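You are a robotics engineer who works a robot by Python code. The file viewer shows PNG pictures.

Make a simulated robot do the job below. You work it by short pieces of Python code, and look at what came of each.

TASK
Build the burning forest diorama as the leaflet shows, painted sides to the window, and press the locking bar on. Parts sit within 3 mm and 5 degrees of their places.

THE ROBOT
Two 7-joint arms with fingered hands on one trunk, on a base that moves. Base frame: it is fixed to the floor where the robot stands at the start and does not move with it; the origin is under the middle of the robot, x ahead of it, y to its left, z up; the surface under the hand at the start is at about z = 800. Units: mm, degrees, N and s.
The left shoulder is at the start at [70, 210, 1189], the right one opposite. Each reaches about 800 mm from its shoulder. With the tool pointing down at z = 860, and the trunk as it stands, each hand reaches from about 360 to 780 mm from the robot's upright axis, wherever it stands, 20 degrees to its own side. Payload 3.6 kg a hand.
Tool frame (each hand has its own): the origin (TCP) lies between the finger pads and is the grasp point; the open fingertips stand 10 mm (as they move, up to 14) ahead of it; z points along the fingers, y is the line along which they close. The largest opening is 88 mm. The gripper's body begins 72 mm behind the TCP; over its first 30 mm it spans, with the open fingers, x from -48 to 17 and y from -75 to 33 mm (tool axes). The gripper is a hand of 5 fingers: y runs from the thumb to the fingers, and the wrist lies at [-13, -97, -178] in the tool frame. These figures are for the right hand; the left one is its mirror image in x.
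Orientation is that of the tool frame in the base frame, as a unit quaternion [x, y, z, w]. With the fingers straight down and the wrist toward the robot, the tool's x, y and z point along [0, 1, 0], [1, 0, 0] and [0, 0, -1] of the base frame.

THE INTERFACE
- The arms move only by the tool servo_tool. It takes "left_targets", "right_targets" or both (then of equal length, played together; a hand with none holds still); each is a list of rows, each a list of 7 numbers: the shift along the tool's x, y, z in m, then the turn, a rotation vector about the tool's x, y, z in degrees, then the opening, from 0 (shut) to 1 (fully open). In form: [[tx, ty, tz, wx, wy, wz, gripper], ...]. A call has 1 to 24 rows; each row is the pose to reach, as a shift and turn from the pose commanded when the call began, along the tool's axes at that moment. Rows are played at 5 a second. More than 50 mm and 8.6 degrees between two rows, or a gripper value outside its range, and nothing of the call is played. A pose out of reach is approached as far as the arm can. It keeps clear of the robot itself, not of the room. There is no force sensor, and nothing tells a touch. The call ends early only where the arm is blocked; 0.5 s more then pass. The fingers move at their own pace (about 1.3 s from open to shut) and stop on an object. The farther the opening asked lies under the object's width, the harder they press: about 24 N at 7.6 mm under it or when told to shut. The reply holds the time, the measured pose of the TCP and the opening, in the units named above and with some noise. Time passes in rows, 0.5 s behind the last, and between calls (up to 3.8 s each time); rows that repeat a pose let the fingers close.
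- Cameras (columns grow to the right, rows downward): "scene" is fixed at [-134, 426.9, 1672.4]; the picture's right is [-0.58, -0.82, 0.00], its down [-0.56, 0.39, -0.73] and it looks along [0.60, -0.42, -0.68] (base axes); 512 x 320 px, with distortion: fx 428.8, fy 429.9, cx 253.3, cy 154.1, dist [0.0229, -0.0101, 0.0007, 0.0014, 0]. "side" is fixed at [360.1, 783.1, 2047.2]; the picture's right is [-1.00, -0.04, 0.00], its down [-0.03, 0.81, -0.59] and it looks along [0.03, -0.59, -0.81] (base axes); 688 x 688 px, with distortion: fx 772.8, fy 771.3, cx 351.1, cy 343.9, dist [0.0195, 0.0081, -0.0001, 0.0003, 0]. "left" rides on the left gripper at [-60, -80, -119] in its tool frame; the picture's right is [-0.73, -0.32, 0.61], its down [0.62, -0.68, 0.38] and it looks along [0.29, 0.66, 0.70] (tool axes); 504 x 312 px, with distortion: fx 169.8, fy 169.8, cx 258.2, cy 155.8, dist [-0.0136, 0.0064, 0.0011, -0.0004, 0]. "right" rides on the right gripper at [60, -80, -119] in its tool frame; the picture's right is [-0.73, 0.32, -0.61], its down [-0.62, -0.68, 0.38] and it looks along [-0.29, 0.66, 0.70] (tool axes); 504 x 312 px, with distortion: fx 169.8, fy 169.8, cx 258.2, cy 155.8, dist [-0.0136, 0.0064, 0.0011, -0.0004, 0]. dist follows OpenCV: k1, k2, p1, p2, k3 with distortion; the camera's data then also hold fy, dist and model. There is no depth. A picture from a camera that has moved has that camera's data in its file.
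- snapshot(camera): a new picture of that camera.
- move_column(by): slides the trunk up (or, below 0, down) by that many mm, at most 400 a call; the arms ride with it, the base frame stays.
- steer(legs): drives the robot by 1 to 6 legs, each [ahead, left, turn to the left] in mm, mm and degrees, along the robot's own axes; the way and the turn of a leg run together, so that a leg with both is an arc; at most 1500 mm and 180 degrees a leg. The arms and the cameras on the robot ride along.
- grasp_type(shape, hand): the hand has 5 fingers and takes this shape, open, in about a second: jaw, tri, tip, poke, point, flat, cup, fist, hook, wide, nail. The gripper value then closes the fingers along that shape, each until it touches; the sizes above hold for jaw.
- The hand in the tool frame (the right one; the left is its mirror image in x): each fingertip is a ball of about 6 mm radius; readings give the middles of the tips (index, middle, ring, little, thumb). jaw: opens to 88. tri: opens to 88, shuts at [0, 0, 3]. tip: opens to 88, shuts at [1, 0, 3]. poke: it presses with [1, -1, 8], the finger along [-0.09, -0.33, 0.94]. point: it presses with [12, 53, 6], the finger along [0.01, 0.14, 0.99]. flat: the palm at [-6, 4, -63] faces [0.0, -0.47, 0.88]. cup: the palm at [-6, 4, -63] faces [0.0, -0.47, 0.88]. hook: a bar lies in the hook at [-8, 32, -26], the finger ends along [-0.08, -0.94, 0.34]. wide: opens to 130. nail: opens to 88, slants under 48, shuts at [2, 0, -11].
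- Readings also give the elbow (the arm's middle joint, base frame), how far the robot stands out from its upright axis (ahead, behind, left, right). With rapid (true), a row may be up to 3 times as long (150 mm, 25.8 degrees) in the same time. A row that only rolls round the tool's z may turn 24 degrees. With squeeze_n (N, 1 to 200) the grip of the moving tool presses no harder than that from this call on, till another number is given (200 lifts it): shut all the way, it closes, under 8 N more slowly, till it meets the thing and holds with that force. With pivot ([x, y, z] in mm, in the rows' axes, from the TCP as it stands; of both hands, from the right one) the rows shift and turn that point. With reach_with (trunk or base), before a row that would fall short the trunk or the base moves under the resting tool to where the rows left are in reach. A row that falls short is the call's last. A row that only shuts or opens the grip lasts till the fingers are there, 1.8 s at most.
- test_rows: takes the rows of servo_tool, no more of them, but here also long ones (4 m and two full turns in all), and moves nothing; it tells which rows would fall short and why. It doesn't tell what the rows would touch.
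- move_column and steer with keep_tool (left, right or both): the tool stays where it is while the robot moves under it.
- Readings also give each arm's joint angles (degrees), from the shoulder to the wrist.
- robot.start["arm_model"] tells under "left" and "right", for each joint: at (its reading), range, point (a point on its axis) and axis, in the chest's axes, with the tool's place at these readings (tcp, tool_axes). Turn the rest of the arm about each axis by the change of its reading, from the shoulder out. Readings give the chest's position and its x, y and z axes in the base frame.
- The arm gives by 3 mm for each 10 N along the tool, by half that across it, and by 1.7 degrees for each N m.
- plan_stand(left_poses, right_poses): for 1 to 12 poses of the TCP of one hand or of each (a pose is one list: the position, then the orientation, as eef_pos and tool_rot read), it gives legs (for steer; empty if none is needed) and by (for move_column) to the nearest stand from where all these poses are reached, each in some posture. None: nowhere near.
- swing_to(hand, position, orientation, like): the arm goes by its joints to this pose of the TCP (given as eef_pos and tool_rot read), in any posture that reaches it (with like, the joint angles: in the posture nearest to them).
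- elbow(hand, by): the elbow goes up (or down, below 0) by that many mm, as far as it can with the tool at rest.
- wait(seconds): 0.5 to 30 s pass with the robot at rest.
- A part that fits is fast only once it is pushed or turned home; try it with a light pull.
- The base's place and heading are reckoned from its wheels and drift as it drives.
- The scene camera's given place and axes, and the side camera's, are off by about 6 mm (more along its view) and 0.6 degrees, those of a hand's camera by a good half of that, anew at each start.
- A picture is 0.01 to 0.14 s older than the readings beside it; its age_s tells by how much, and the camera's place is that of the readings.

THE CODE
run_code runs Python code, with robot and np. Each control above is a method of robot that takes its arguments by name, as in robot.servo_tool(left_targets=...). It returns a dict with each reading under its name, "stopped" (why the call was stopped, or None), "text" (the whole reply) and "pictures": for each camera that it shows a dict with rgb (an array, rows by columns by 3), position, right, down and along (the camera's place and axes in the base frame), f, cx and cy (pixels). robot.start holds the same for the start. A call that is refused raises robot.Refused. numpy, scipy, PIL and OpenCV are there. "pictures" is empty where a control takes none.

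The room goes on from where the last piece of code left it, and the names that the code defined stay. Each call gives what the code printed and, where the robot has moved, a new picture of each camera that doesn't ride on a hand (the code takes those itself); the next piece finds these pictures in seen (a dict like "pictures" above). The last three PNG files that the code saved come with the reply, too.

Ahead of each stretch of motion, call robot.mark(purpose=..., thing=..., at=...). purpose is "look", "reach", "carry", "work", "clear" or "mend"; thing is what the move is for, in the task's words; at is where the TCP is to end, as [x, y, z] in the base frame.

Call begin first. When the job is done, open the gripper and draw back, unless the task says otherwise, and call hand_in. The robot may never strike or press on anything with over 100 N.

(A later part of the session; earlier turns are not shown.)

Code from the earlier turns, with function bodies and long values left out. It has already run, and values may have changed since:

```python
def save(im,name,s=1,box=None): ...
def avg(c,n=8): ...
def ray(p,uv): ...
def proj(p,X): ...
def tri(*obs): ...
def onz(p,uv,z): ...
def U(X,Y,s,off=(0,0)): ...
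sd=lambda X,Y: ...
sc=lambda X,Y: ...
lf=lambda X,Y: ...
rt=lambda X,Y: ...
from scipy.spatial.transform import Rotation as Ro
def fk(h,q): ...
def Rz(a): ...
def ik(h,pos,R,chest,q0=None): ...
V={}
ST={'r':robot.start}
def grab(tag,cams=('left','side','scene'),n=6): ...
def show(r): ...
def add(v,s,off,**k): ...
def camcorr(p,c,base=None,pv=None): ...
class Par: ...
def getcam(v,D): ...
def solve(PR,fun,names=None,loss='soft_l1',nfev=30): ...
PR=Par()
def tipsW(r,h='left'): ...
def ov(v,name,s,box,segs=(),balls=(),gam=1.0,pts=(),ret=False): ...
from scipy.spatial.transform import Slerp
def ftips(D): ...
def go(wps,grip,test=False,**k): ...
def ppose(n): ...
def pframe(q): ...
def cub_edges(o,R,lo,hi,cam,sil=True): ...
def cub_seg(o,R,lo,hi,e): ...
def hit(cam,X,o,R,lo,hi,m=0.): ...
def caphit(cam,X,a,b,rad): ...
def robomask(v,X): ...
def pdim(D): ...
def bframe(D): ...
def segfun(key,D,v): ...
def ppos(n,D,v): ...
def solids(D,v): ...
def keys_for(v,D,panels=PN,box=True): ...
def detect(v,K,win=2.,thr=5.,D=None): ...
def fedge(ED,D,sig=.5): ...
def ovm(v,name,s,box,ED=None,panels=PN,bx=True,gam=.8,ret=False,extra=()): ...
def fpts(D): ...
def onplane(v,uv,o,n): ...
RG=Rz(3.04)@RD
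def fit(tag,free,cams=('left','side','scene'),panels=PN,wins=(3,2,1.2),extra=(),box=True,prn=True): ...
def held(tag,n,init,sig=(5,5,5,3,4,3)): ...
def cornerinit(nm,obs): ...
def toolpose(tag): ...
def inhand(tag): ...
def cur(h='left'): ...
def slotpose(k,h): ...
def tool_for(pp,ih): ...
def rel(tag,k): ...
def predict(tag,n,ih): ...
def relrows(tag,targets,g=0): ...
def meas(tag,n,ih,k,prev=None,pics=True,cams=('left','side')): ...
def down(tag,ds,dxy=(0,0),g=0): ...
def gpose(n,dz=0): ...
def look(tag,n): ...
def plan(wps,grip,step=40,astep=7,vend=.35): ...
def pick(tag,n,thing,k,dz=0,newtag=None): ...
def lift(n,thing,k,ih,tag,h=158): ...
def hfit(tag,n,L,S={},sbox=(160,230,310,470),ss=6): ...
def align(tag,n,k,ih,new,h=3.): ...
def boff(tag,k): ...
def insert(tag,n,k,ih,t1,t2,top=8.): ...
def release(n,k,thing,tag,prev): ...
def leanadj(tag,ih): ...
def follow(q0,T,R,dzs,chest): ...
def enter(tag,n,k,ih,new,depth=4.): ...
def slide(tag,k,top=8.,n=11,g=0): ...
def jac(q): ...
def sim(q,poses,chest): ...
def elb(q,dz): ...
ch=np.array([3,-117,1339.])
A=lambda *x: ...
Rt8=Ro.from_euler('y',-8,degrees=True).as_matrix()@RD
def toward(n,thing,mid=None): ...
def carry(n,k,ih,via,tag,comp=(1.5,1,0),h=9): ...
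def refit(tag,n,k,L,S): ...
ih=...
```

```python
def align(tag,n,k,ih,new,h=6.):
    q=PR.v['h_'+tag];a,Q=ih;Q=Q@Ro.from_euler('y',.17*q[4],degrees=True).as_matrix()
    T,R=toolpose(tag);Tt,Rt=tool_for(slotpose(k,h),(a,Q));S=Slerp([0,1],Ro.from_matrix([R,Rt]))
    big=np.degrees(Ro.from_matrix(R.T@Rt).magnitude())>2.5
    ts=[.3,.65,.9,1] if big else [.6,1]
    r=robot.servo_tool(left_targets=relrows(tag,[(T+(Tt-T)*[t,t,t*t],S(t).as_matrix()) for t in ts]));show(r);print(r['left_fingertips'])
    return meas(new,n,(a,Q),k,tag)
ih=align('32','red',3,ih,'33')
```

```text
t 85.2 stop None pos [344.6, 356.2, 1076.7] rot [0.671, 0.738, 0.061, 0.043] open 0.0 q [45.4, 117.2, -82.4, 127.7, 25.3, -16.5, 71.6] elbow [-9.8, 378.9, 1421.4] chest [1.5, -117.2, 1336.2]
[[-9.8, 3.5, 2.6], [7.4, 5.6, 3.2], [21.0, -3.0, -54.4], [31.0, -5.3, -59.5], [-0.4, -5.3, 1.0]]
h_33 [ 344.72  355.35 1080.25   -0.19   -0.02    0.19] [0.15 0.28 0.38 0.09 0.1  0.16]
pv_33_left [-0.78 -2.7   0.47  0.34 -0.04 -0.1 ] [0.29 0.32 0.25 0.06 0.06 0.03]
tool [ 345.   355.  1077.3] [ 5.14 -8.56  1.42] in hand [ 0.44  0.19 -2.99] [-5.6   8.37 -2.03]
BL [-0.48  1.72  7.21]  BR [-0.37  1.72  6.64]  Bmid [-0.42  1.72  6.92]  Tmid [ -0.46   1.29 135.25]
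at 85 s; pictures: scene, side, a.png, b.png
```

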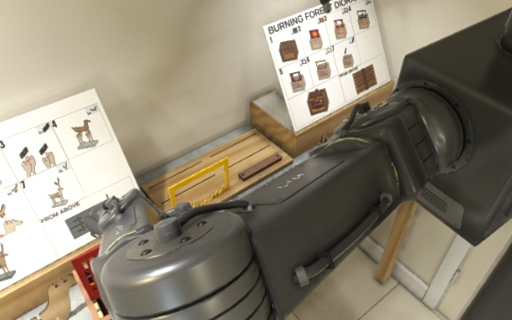

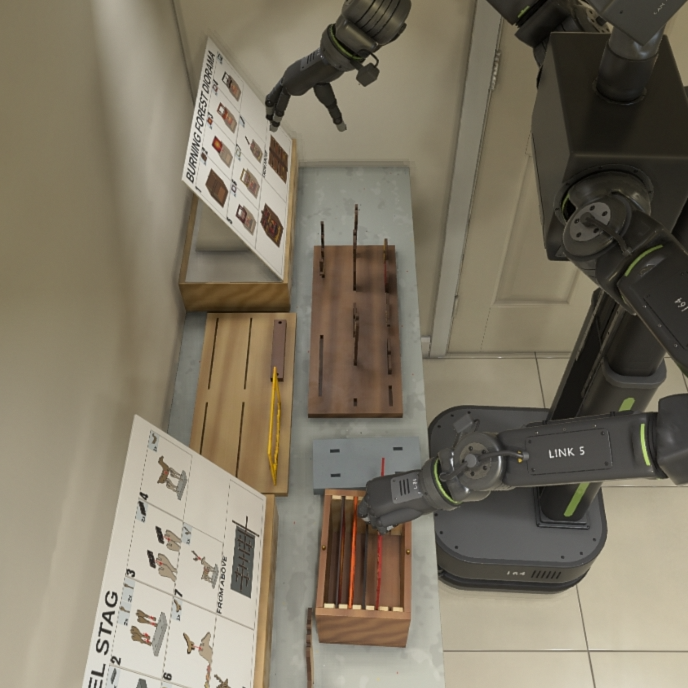

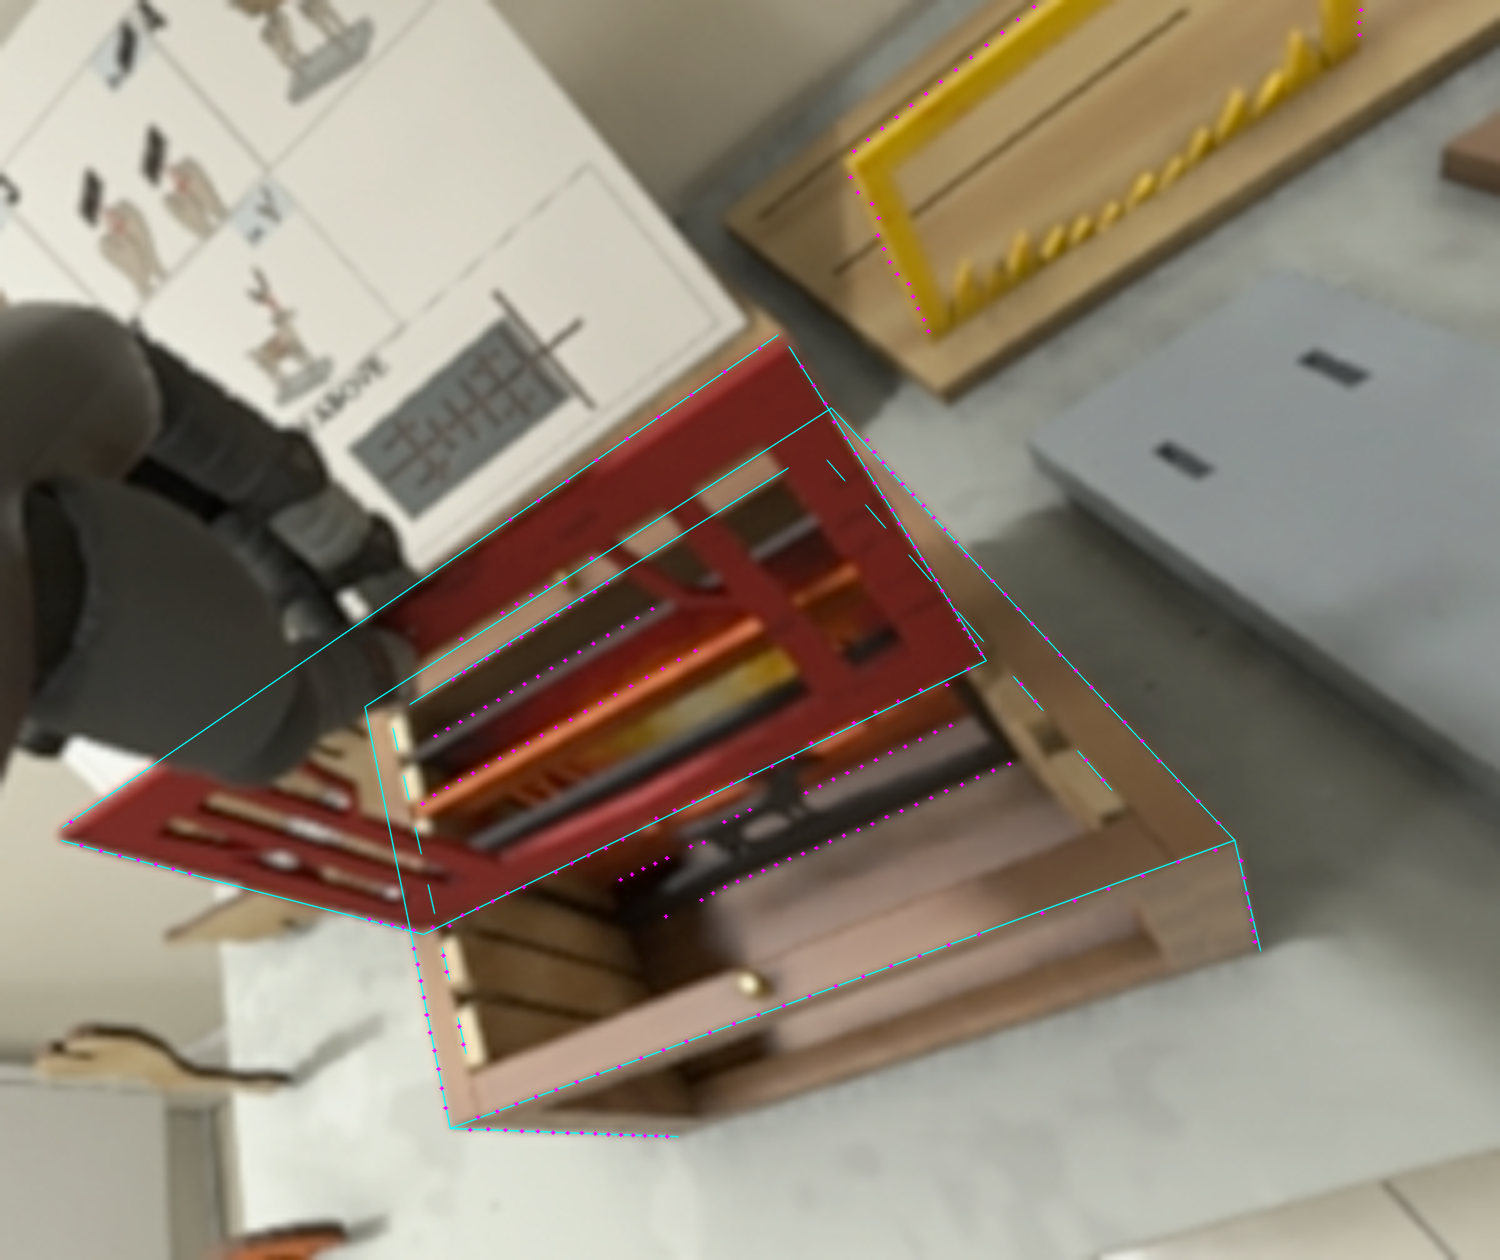

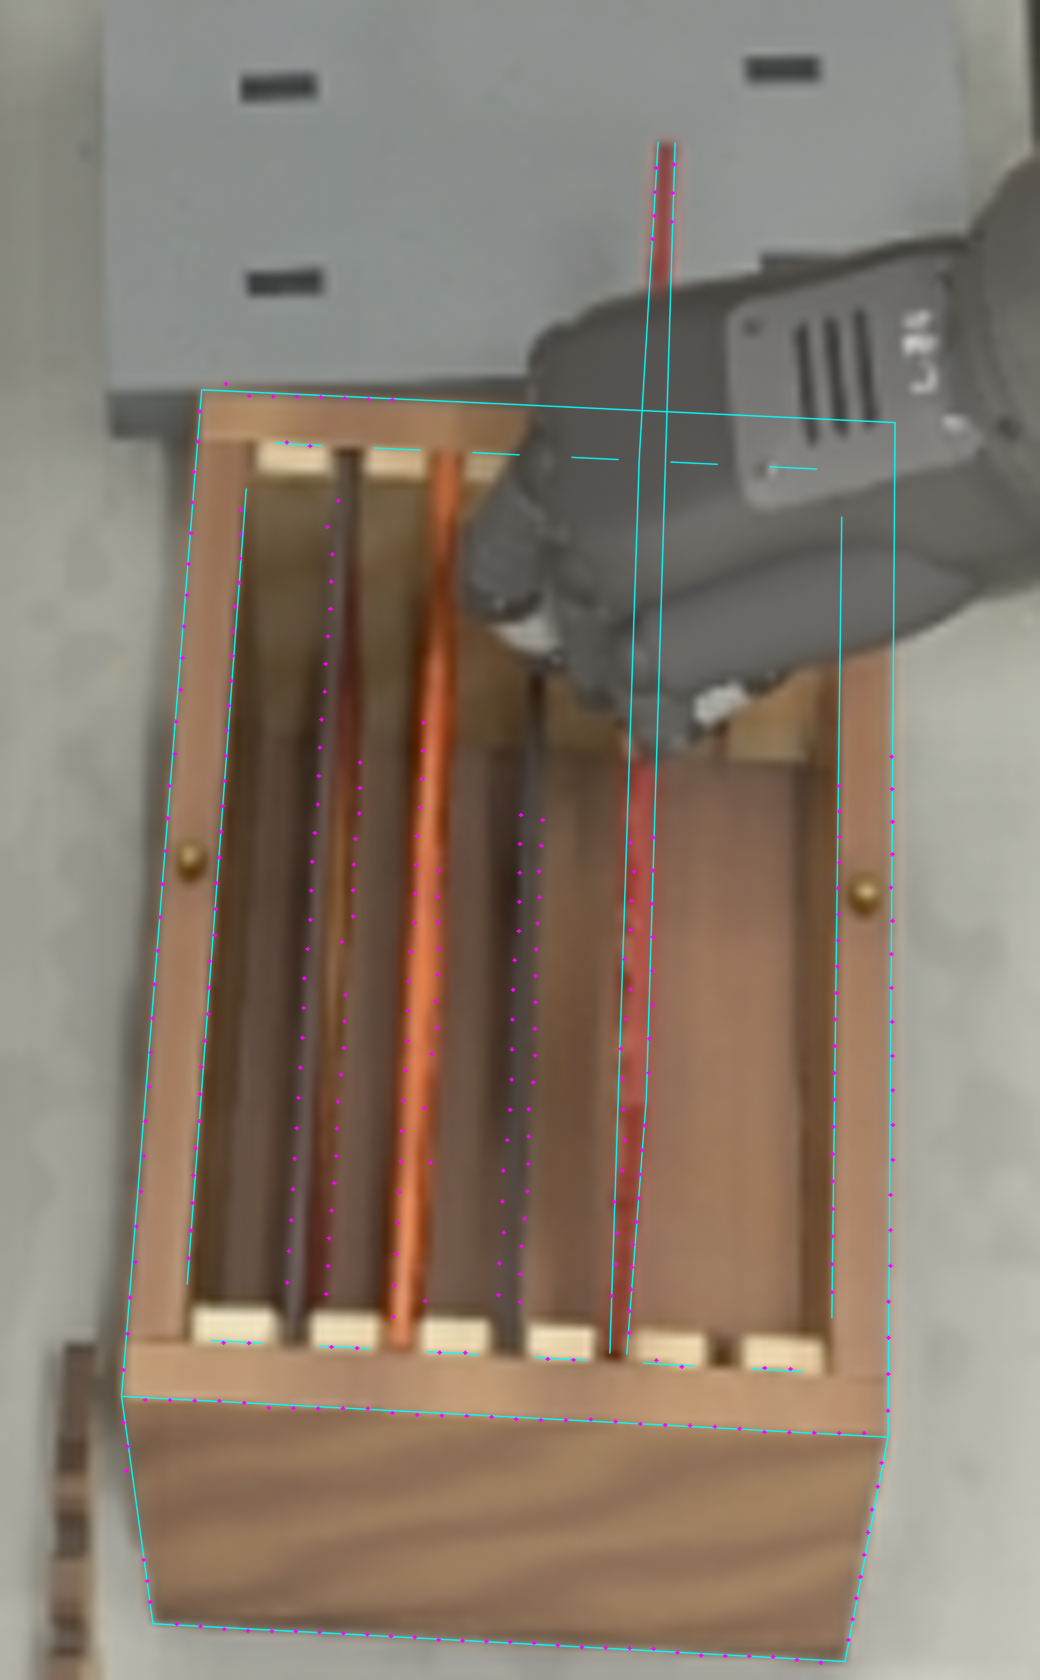

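```python
def near(tag,n,k,ih,new,h=2.8):
    e=boff(tag,k);T,R=toolpose(tag);dy=PR.v['box'][3]-PR.v['h_'+tag][3];Rn=Rz(dy*.9)@R
    r=robot.servo_tool(left_targets=relrows(tag,[(T+[-.9*e[0],-.8*e[1],(h-e[2])*t],Rn) for t in(.5,1)]));show(r);print(r['left_fingertips'])
    return meas(new,n,ih,k,tag)
ih=near('33','red',3,ih,'34')
e=boff('34',3)
if abs(e[1])<.7 and abs(e[0])<1.2 and abs(PR.v['h_34'][3]-PR.v['box'][3])<.6: ih=enter('34','red',3,ih,'35',5.)
```

```text
t 85.9 stop None pos [343.9, 353.3, 1072.4] rot [0.672, 0.737, 0.061, 0.043] open 0.0 q [46.6, 116.5, -83.9, 127.6, 24.1, -17.0, 72.1] elbow [-9.0, 382.9, 1416.4] chest [1.5, -117.2, 1336.2]
[[-9.8, 3.5, 2.6], [7.4, 5.6, 3.2], [21.0, -3.0, -54.4], [31.0, -5.3, -59.5], [-0.4, -5.3, 1.0]]
h_34 [ 344.68  353.24 1075.38    0.54   -0.26    0.18] [0.15 0.29 0.36 0.09 0.09 0.16]
pv_34_left [-0.71 -2.12  0.59  0.43 -0.04 -0.04] [0.29 0.36 0.26 0.07 0.06 0.03]
tool [ 345.   353.2 1072.6] [ 5.15 -8.57  1.39] in hand [ 0.11  0.09 -2.83] [-4.86  8.17 -1.92]
BL [-1.04 -0.42  2.32]  BR [ 1.21 -0.4   1.8 ]  Bmid [ 0.08 -0.41  2.06]  Tmid [ -0.49  -0.82 130.39]
at 86 s; pictures: scene, side, a.png, b.png
```

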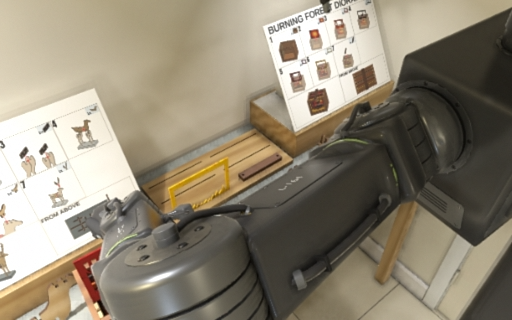

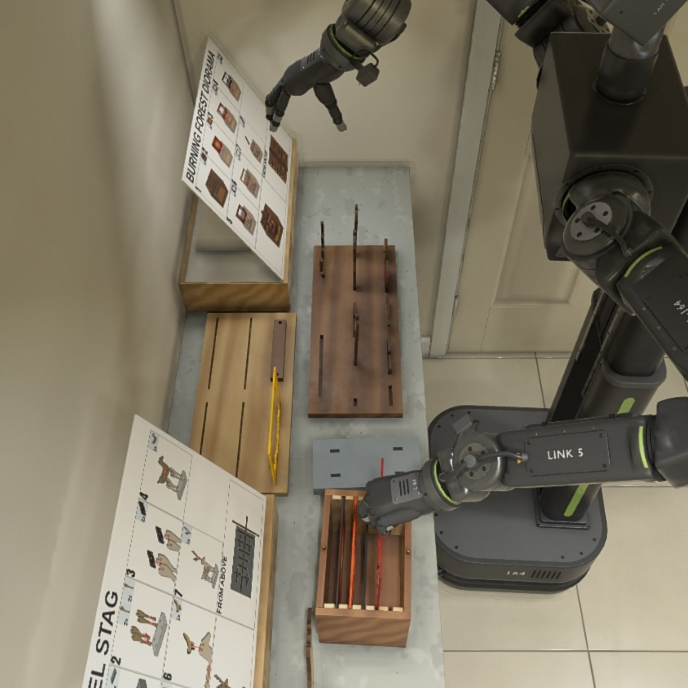

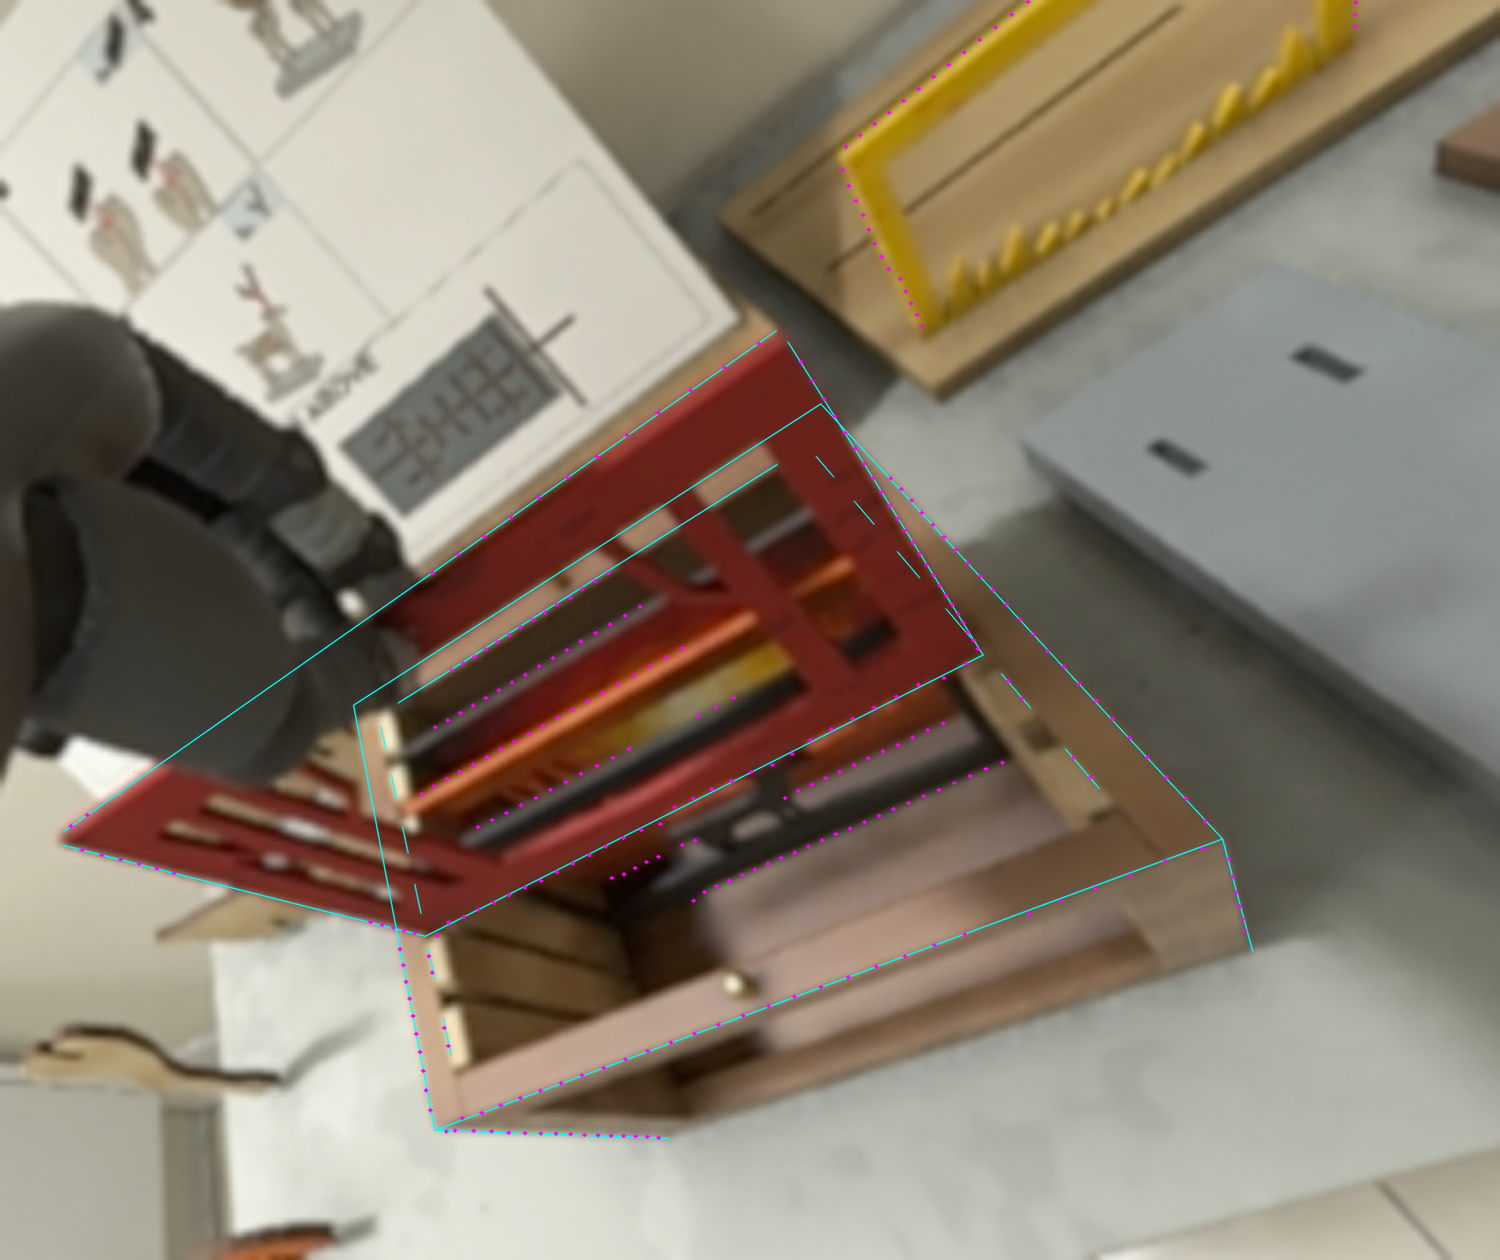

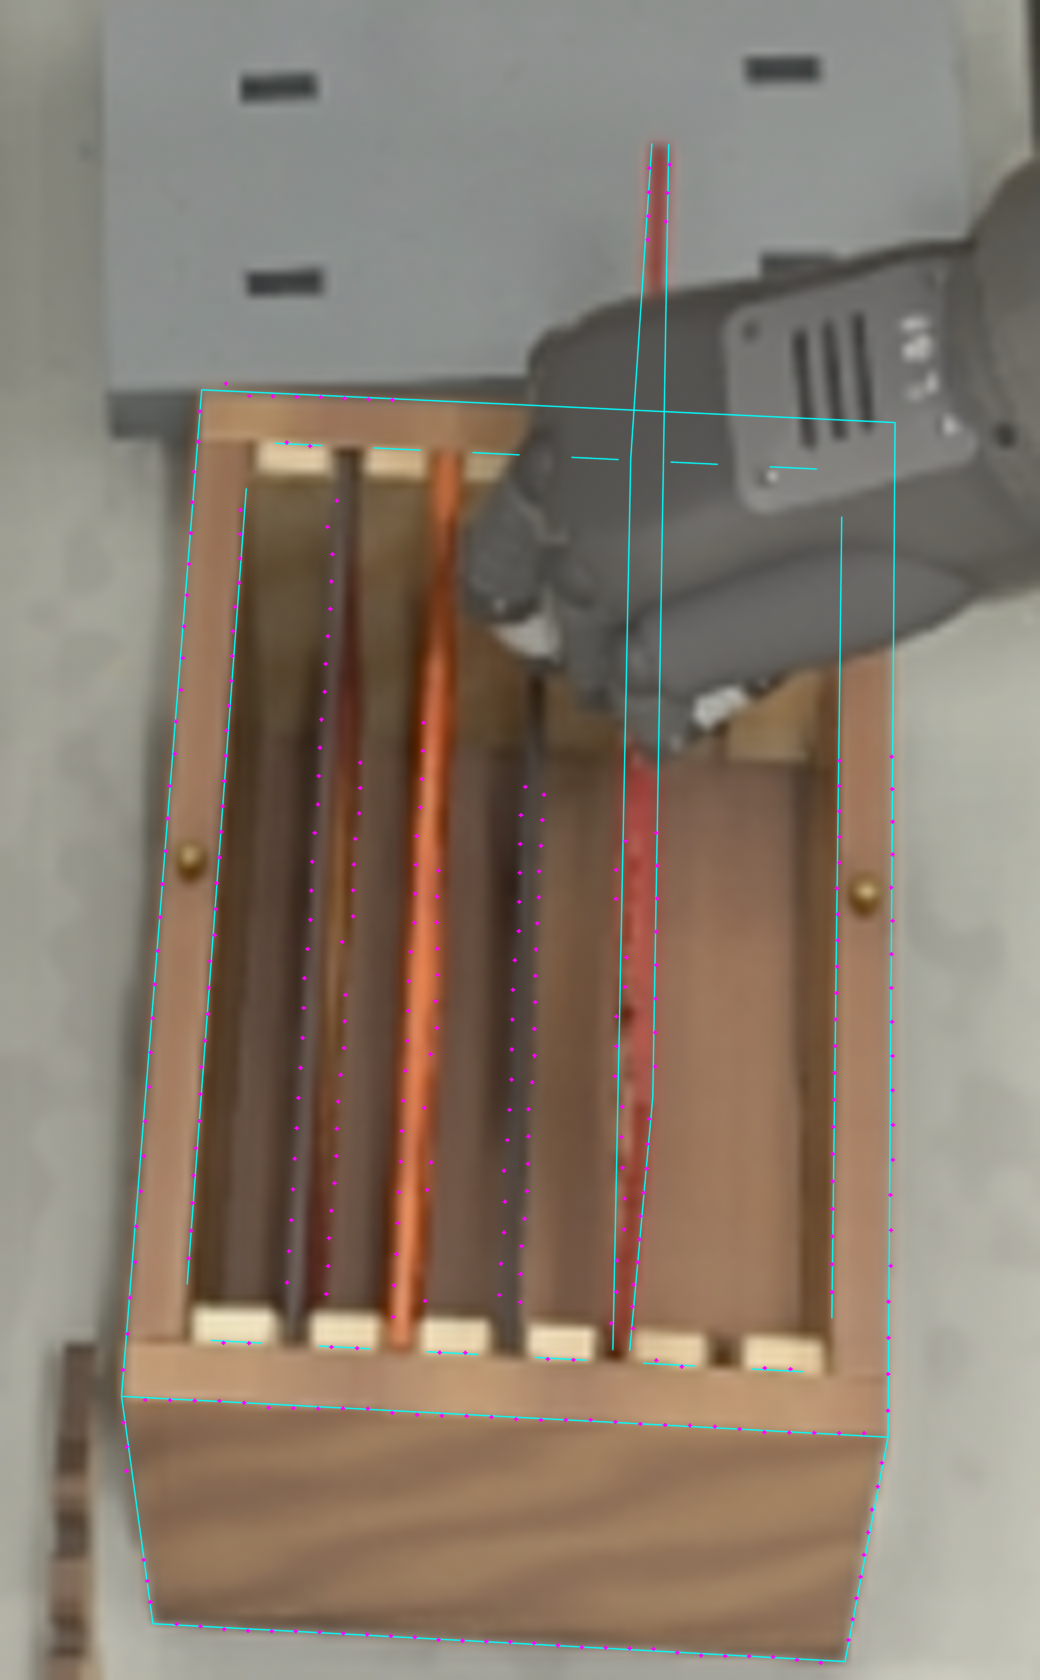

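```python
def enter_slide(tag,n,k,ih,t1,t2,top=7.5):
    ih2=enter(tag,n,k,ih,t1,5.);e=boff(t1,k);q=PR.v['h_'+t1]
    if not(e[2]<-3.5 and np.abs(e[:2]).max()<1.3 and abs(q[5])<.9 and abs(q[3]-PR.v['box'][3])<.9 and np.abs(ih2[0]-ih[0]).max()<1.3): print('NOT SLIDING');return ih2
    rows=slide(t1,k,top);t=robot.test_rows(left_targets=rows)['text'];print(t[:200])
    if not t.startswith('every'): return ih2
    r=robot.servo_tool(left_targets=rows);show(r);print(r['left_fingertips'])
    return meas(t2,n,ih2,k,t1)
ih=enter_slide('34','red',3,ih,'35','36')
```

```text
t 87.0 stop None pos [344.8, 354.8, 1064.4] rot [0.675, 0.734, 0.06, 0.044] open 0.0 q [47.8, 115.4, -85.8, 126.7, 22.5, -16.5, 72.4] elbow [-4.4, 383.6, 1405.1] chest [1.5, -117.3, 1336.2]
[[-8.0, 3.2, 3.1], [7.4, 5.6, 3.2], [21.0, -3.0, -54.4], [31.0, -5.3, -59.5], [-0.4, -5.3, 1.0]]
h_35 [ 344.71  354.44 1068.03    0.11    0.07   -0.23] [0.15 0.28 0.35 0.1  0.1  0.17]
pv_35_left [-0.33 -1.52  0.45  0.31 -0.09  0.03] [0.28 0.32 0.24 0.07 0.06 0.03]
tool [ 344.9  354.  1065.2] [ 4.72 -8.48  1.18] in hand [ 0.5   0.25 -2.86] [-4.84  8.43 -2.11]
BL [-1.12 -0.14 -5.63]  BR [-0.12 -0.13 -4.95]  Bmid [-0.62 -0.14 -5.29]  Tmid [ -0.47   0.38 123.04]  
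slip [ 0.38  0.16 -0.03] [-0.2   0.26  0.03]
every row is in reach
left fingertips at the last pose, as now bent (base frame): [[349.0, 346.0, 946.0], [350.0, 361.0, 947.0], [333.0, 372.0, 1003.0], [329.0, 382.0, 1008.0], [341.0, 353.0, 947.0]]
t 89.7 stop None pos [345.5, 354.7, 951.4] rot [0.676, 0.733, 0.063, 0.045] open 0.0 q [78.3, 101.5, -128.0, 113.8, -16.4, -19.1, 101.3] elbow [29.9, 396.7, 1326.5] chest [1.2, -117.5, 1336.2]
[[-7.2, 3.0, 2.7], [8.6, 4.2, 3.2], [21.0, -3.0, -54.4], [31.0, -5.3, -59.5], [-1.4, -4.6, 1.9]]
h_36 [344.72 354.61 955.24  -0.75   0.18  -0.95] [0.28 0.26 0.61 0.23 0.16 0.6 ]
pv_36_left [-0.14 -0.32  1.56  0.14  0.04 -0.01] [0.16 0.21 0.19 0.06 0.06 0.05]
tool [346.2 353.7 950.4] [ 4.61 -8.59  1.33] in hand [ 1.18 -0.67 -4.96] [-5.63  8.6  -3.1 ]
BL [  -0.11   -1.59 -119.47]  BR [  -1.66   -1.56 -116.66]  Bmid [  -0.88   -1.58 -118.07]  Tmid [-0.46  0.55 10.24]
at 90 s; pictures: scene, side, a.png, b.png
```

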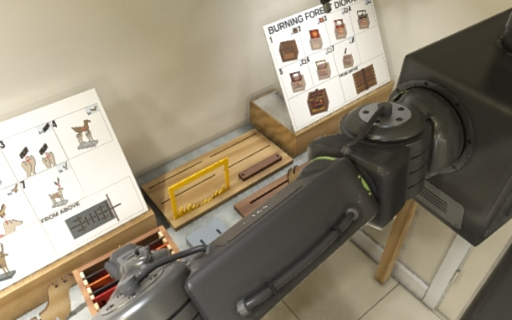

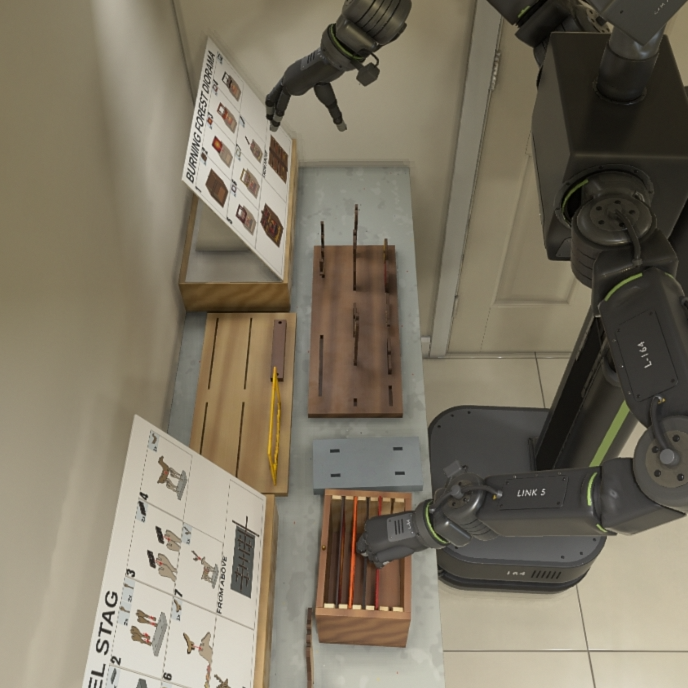

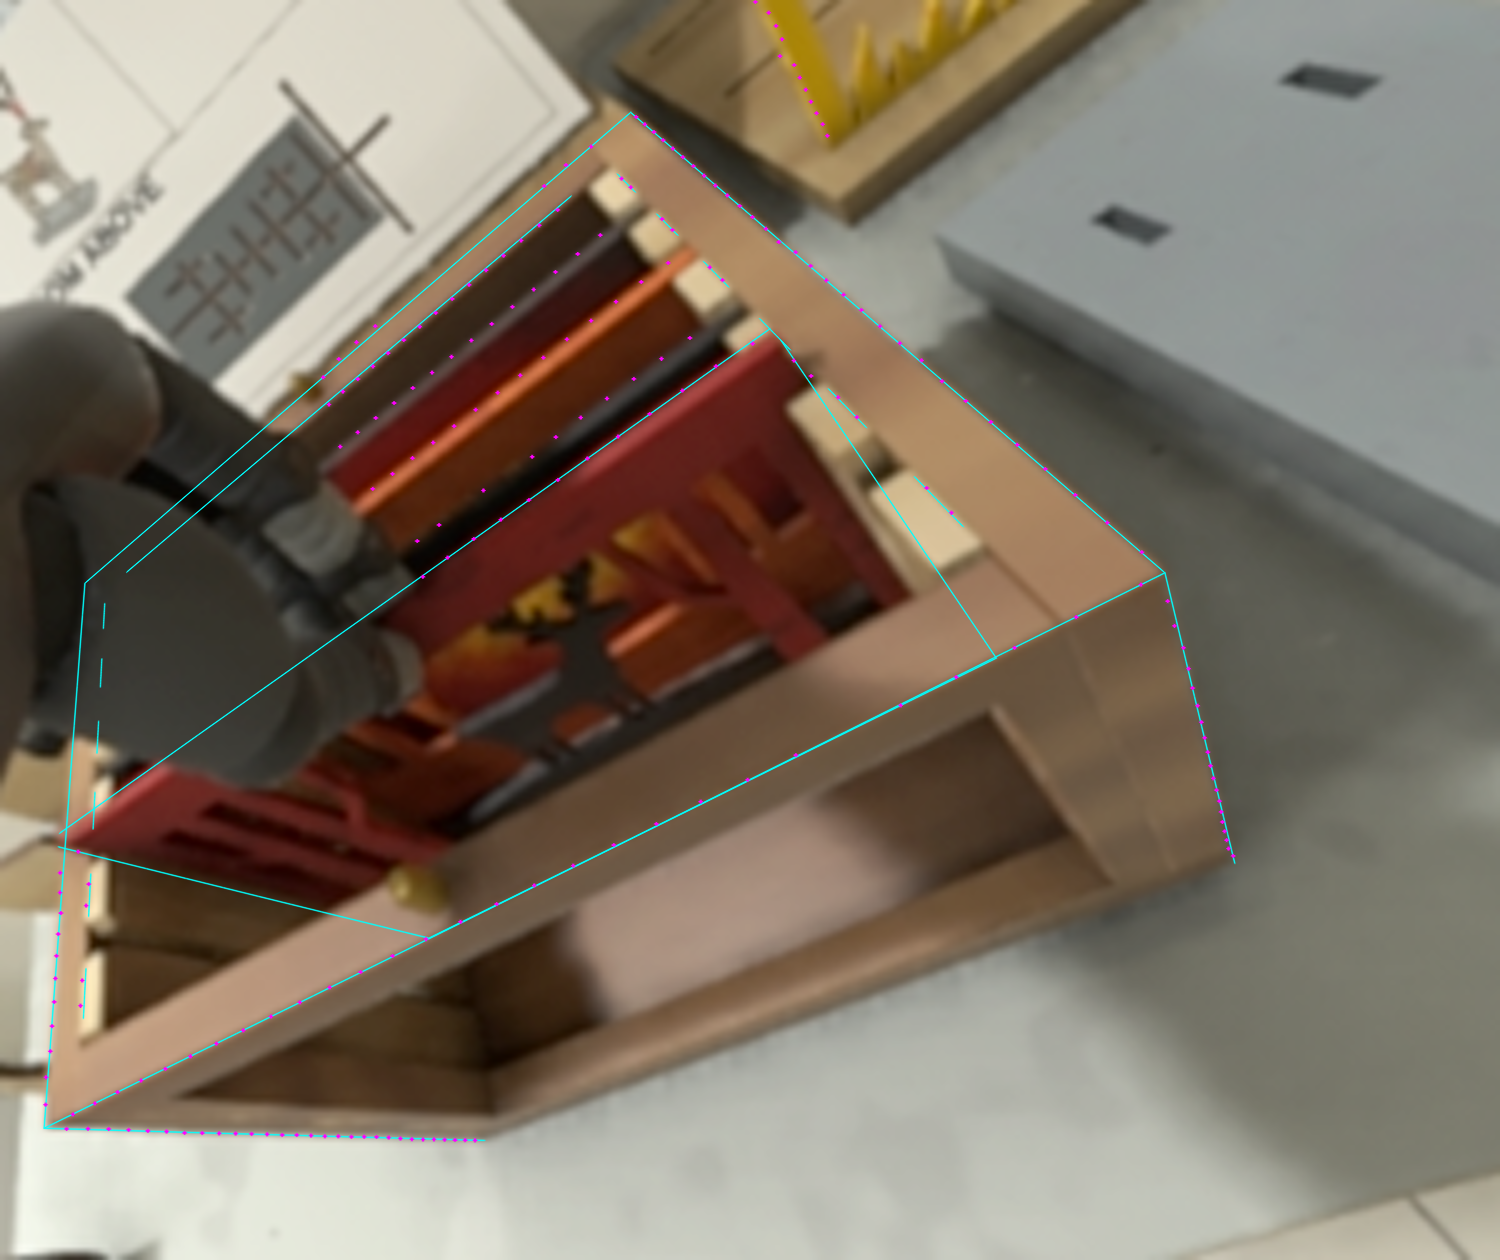

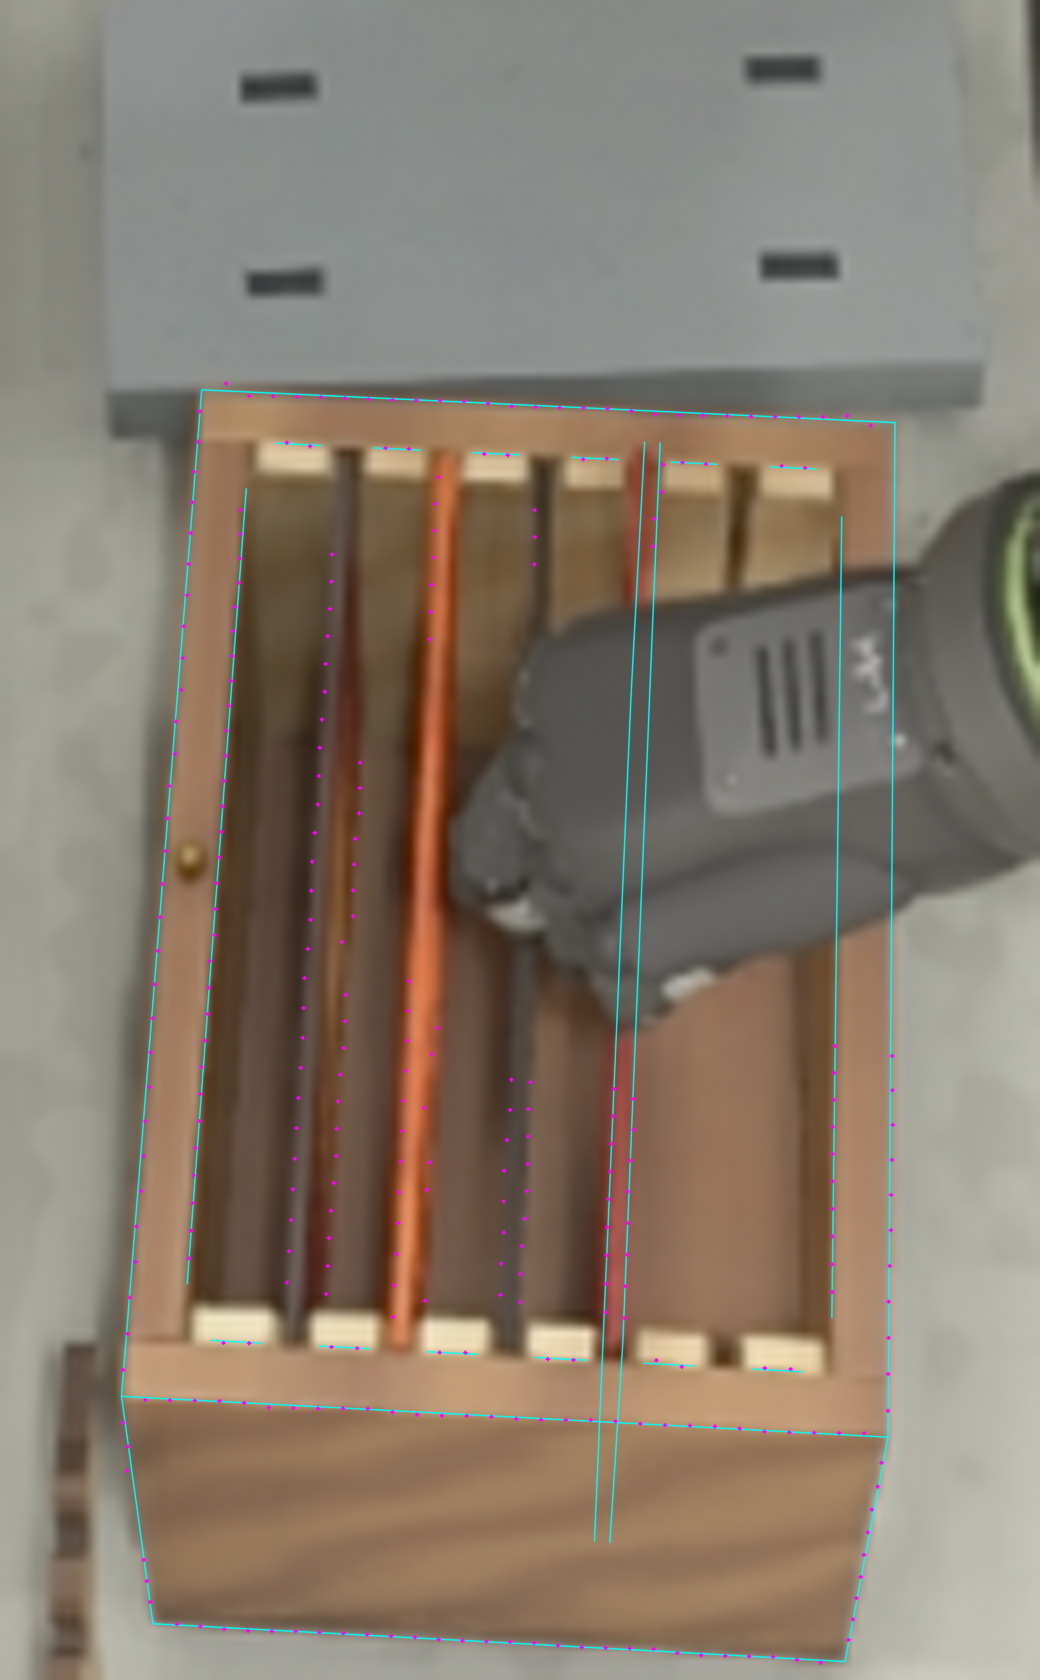

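```python
z=release('red',3,'dark red tree panel','37','36');print(z)
if z<1.2:
    PR.v['p_yel'][2]=933.8
    toward('yel','yellow flame panel',mid=A(435,230,1010));look('38','yel')
    q=ST['r']['left_joint angles']
    for dz in(0,-50,-80):
        print('elbow',dz);q1=elb(q,dz);sim(q1,[(A(530,112,1089),RG),(A(327,354,1077),Rz(5)@Rt8),(A(327,354,949),Rz(5)@Rt8)],ch)
```

```text
t 90.8 stop None pos [345.8, 355.0, 951.1] rot [0.675, 0.734, 0.062, 0.044] open 7.4 q [78.3, 101.5, -128.0, 113.9, -16.4, -19.3, 101.3] elbow [29.9, 396.7, 1326.5] chest [1.6, -117.2, 1336.2]
[[-6.6, 6.8, 3.2], [7.9, 7.8, 3.2], [21.0, -3.0, -54.4], [31.2, -4.9, -59.5], [-1.0, -7.9, 0.9]]
d_red [344.92 354.06 944.66  -0.26   0.16  -0.11] [0.21 0.7  0.45 0.18 0.13 0.36]
pv_37_left [-0.07  0.17  1.9   0.03  0.11 -0.11] [0.16 0.19 0.18 0.06 0.06 0.04]
-0.3322982866638995
12 every row is in reach
left fingertips at the last pose, as now bent (base frame): [[535.0, 104.0, 952.0], [536.0, 119.0, 952.0], [524.0, 132.0, 1010.0], [522.0, 142.0, 1014.0], [520.0, 110.0, 954.0]] [ 435.  230. 1010.]
t 93.7 stop None pos [528.5, 109.3, 955.1] rot [0.69, 0.724, 0.0, 0.0] open 26.6 q [62.3, 53.9, -92.6, 104.3, 28.5, -55.1, 75.9] elbow [250.0, 321.4, 1243.5] chest [3.3, -118.6, 1338.0]
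pv_38_left [ 1.56  0.26 -0.89 -0.03  0.08 -0.12] [0.76 0.73 0.69 0.18 0.2  0.19]
to grasp [  0.84   0.96 -23.39] [-0.07 -0.04  0.1 ]
elbow 0
   [ 530.  112. 1089.] [ 76.  60. -87. 115.  46. -67.  67.] [ 245.  342. 1298.]
   [ 327.  354. 1077.] [ 62. 119. -96. 128.  44. -18.  47.] [ -42.  374. 1395.]
   [327. 354. 949.] [ 101.  111. -145.  114.    9.  -16.   67.] [ -19.  384. 1297.]
elbow -50
   [ 530.  112. 1089.] [ 56.  57. -62. 115.  42. -76.  58.] [ 235.  334. 1244.]
   [ 327.  354. 1077.] [ 46. 119. -85. 128.  23. -14.  73.] [ -18.  374. 1428.]
   [327. 354. 949.] [  87.  106. -136.  114.  -12.  -16.   94.] [   6.  393. 1322.]
elbow -80
   [ 530.  112. 1089.] [ 45.  53. -49. 115.  39. -80.  52.] [ 229.  322. 1211.]
   [ 327.  354. 1077.] [ 40. 120. -82. 128.  11. -13.  87.] [  -7.  373. 1440.]
   [327. 354. 949.] [  75.  103. -127.  114.  -23.  -18.  108.] [  21.  396. 1335.]
at 94 s; pictures: scene, side, c.png, a.png
```

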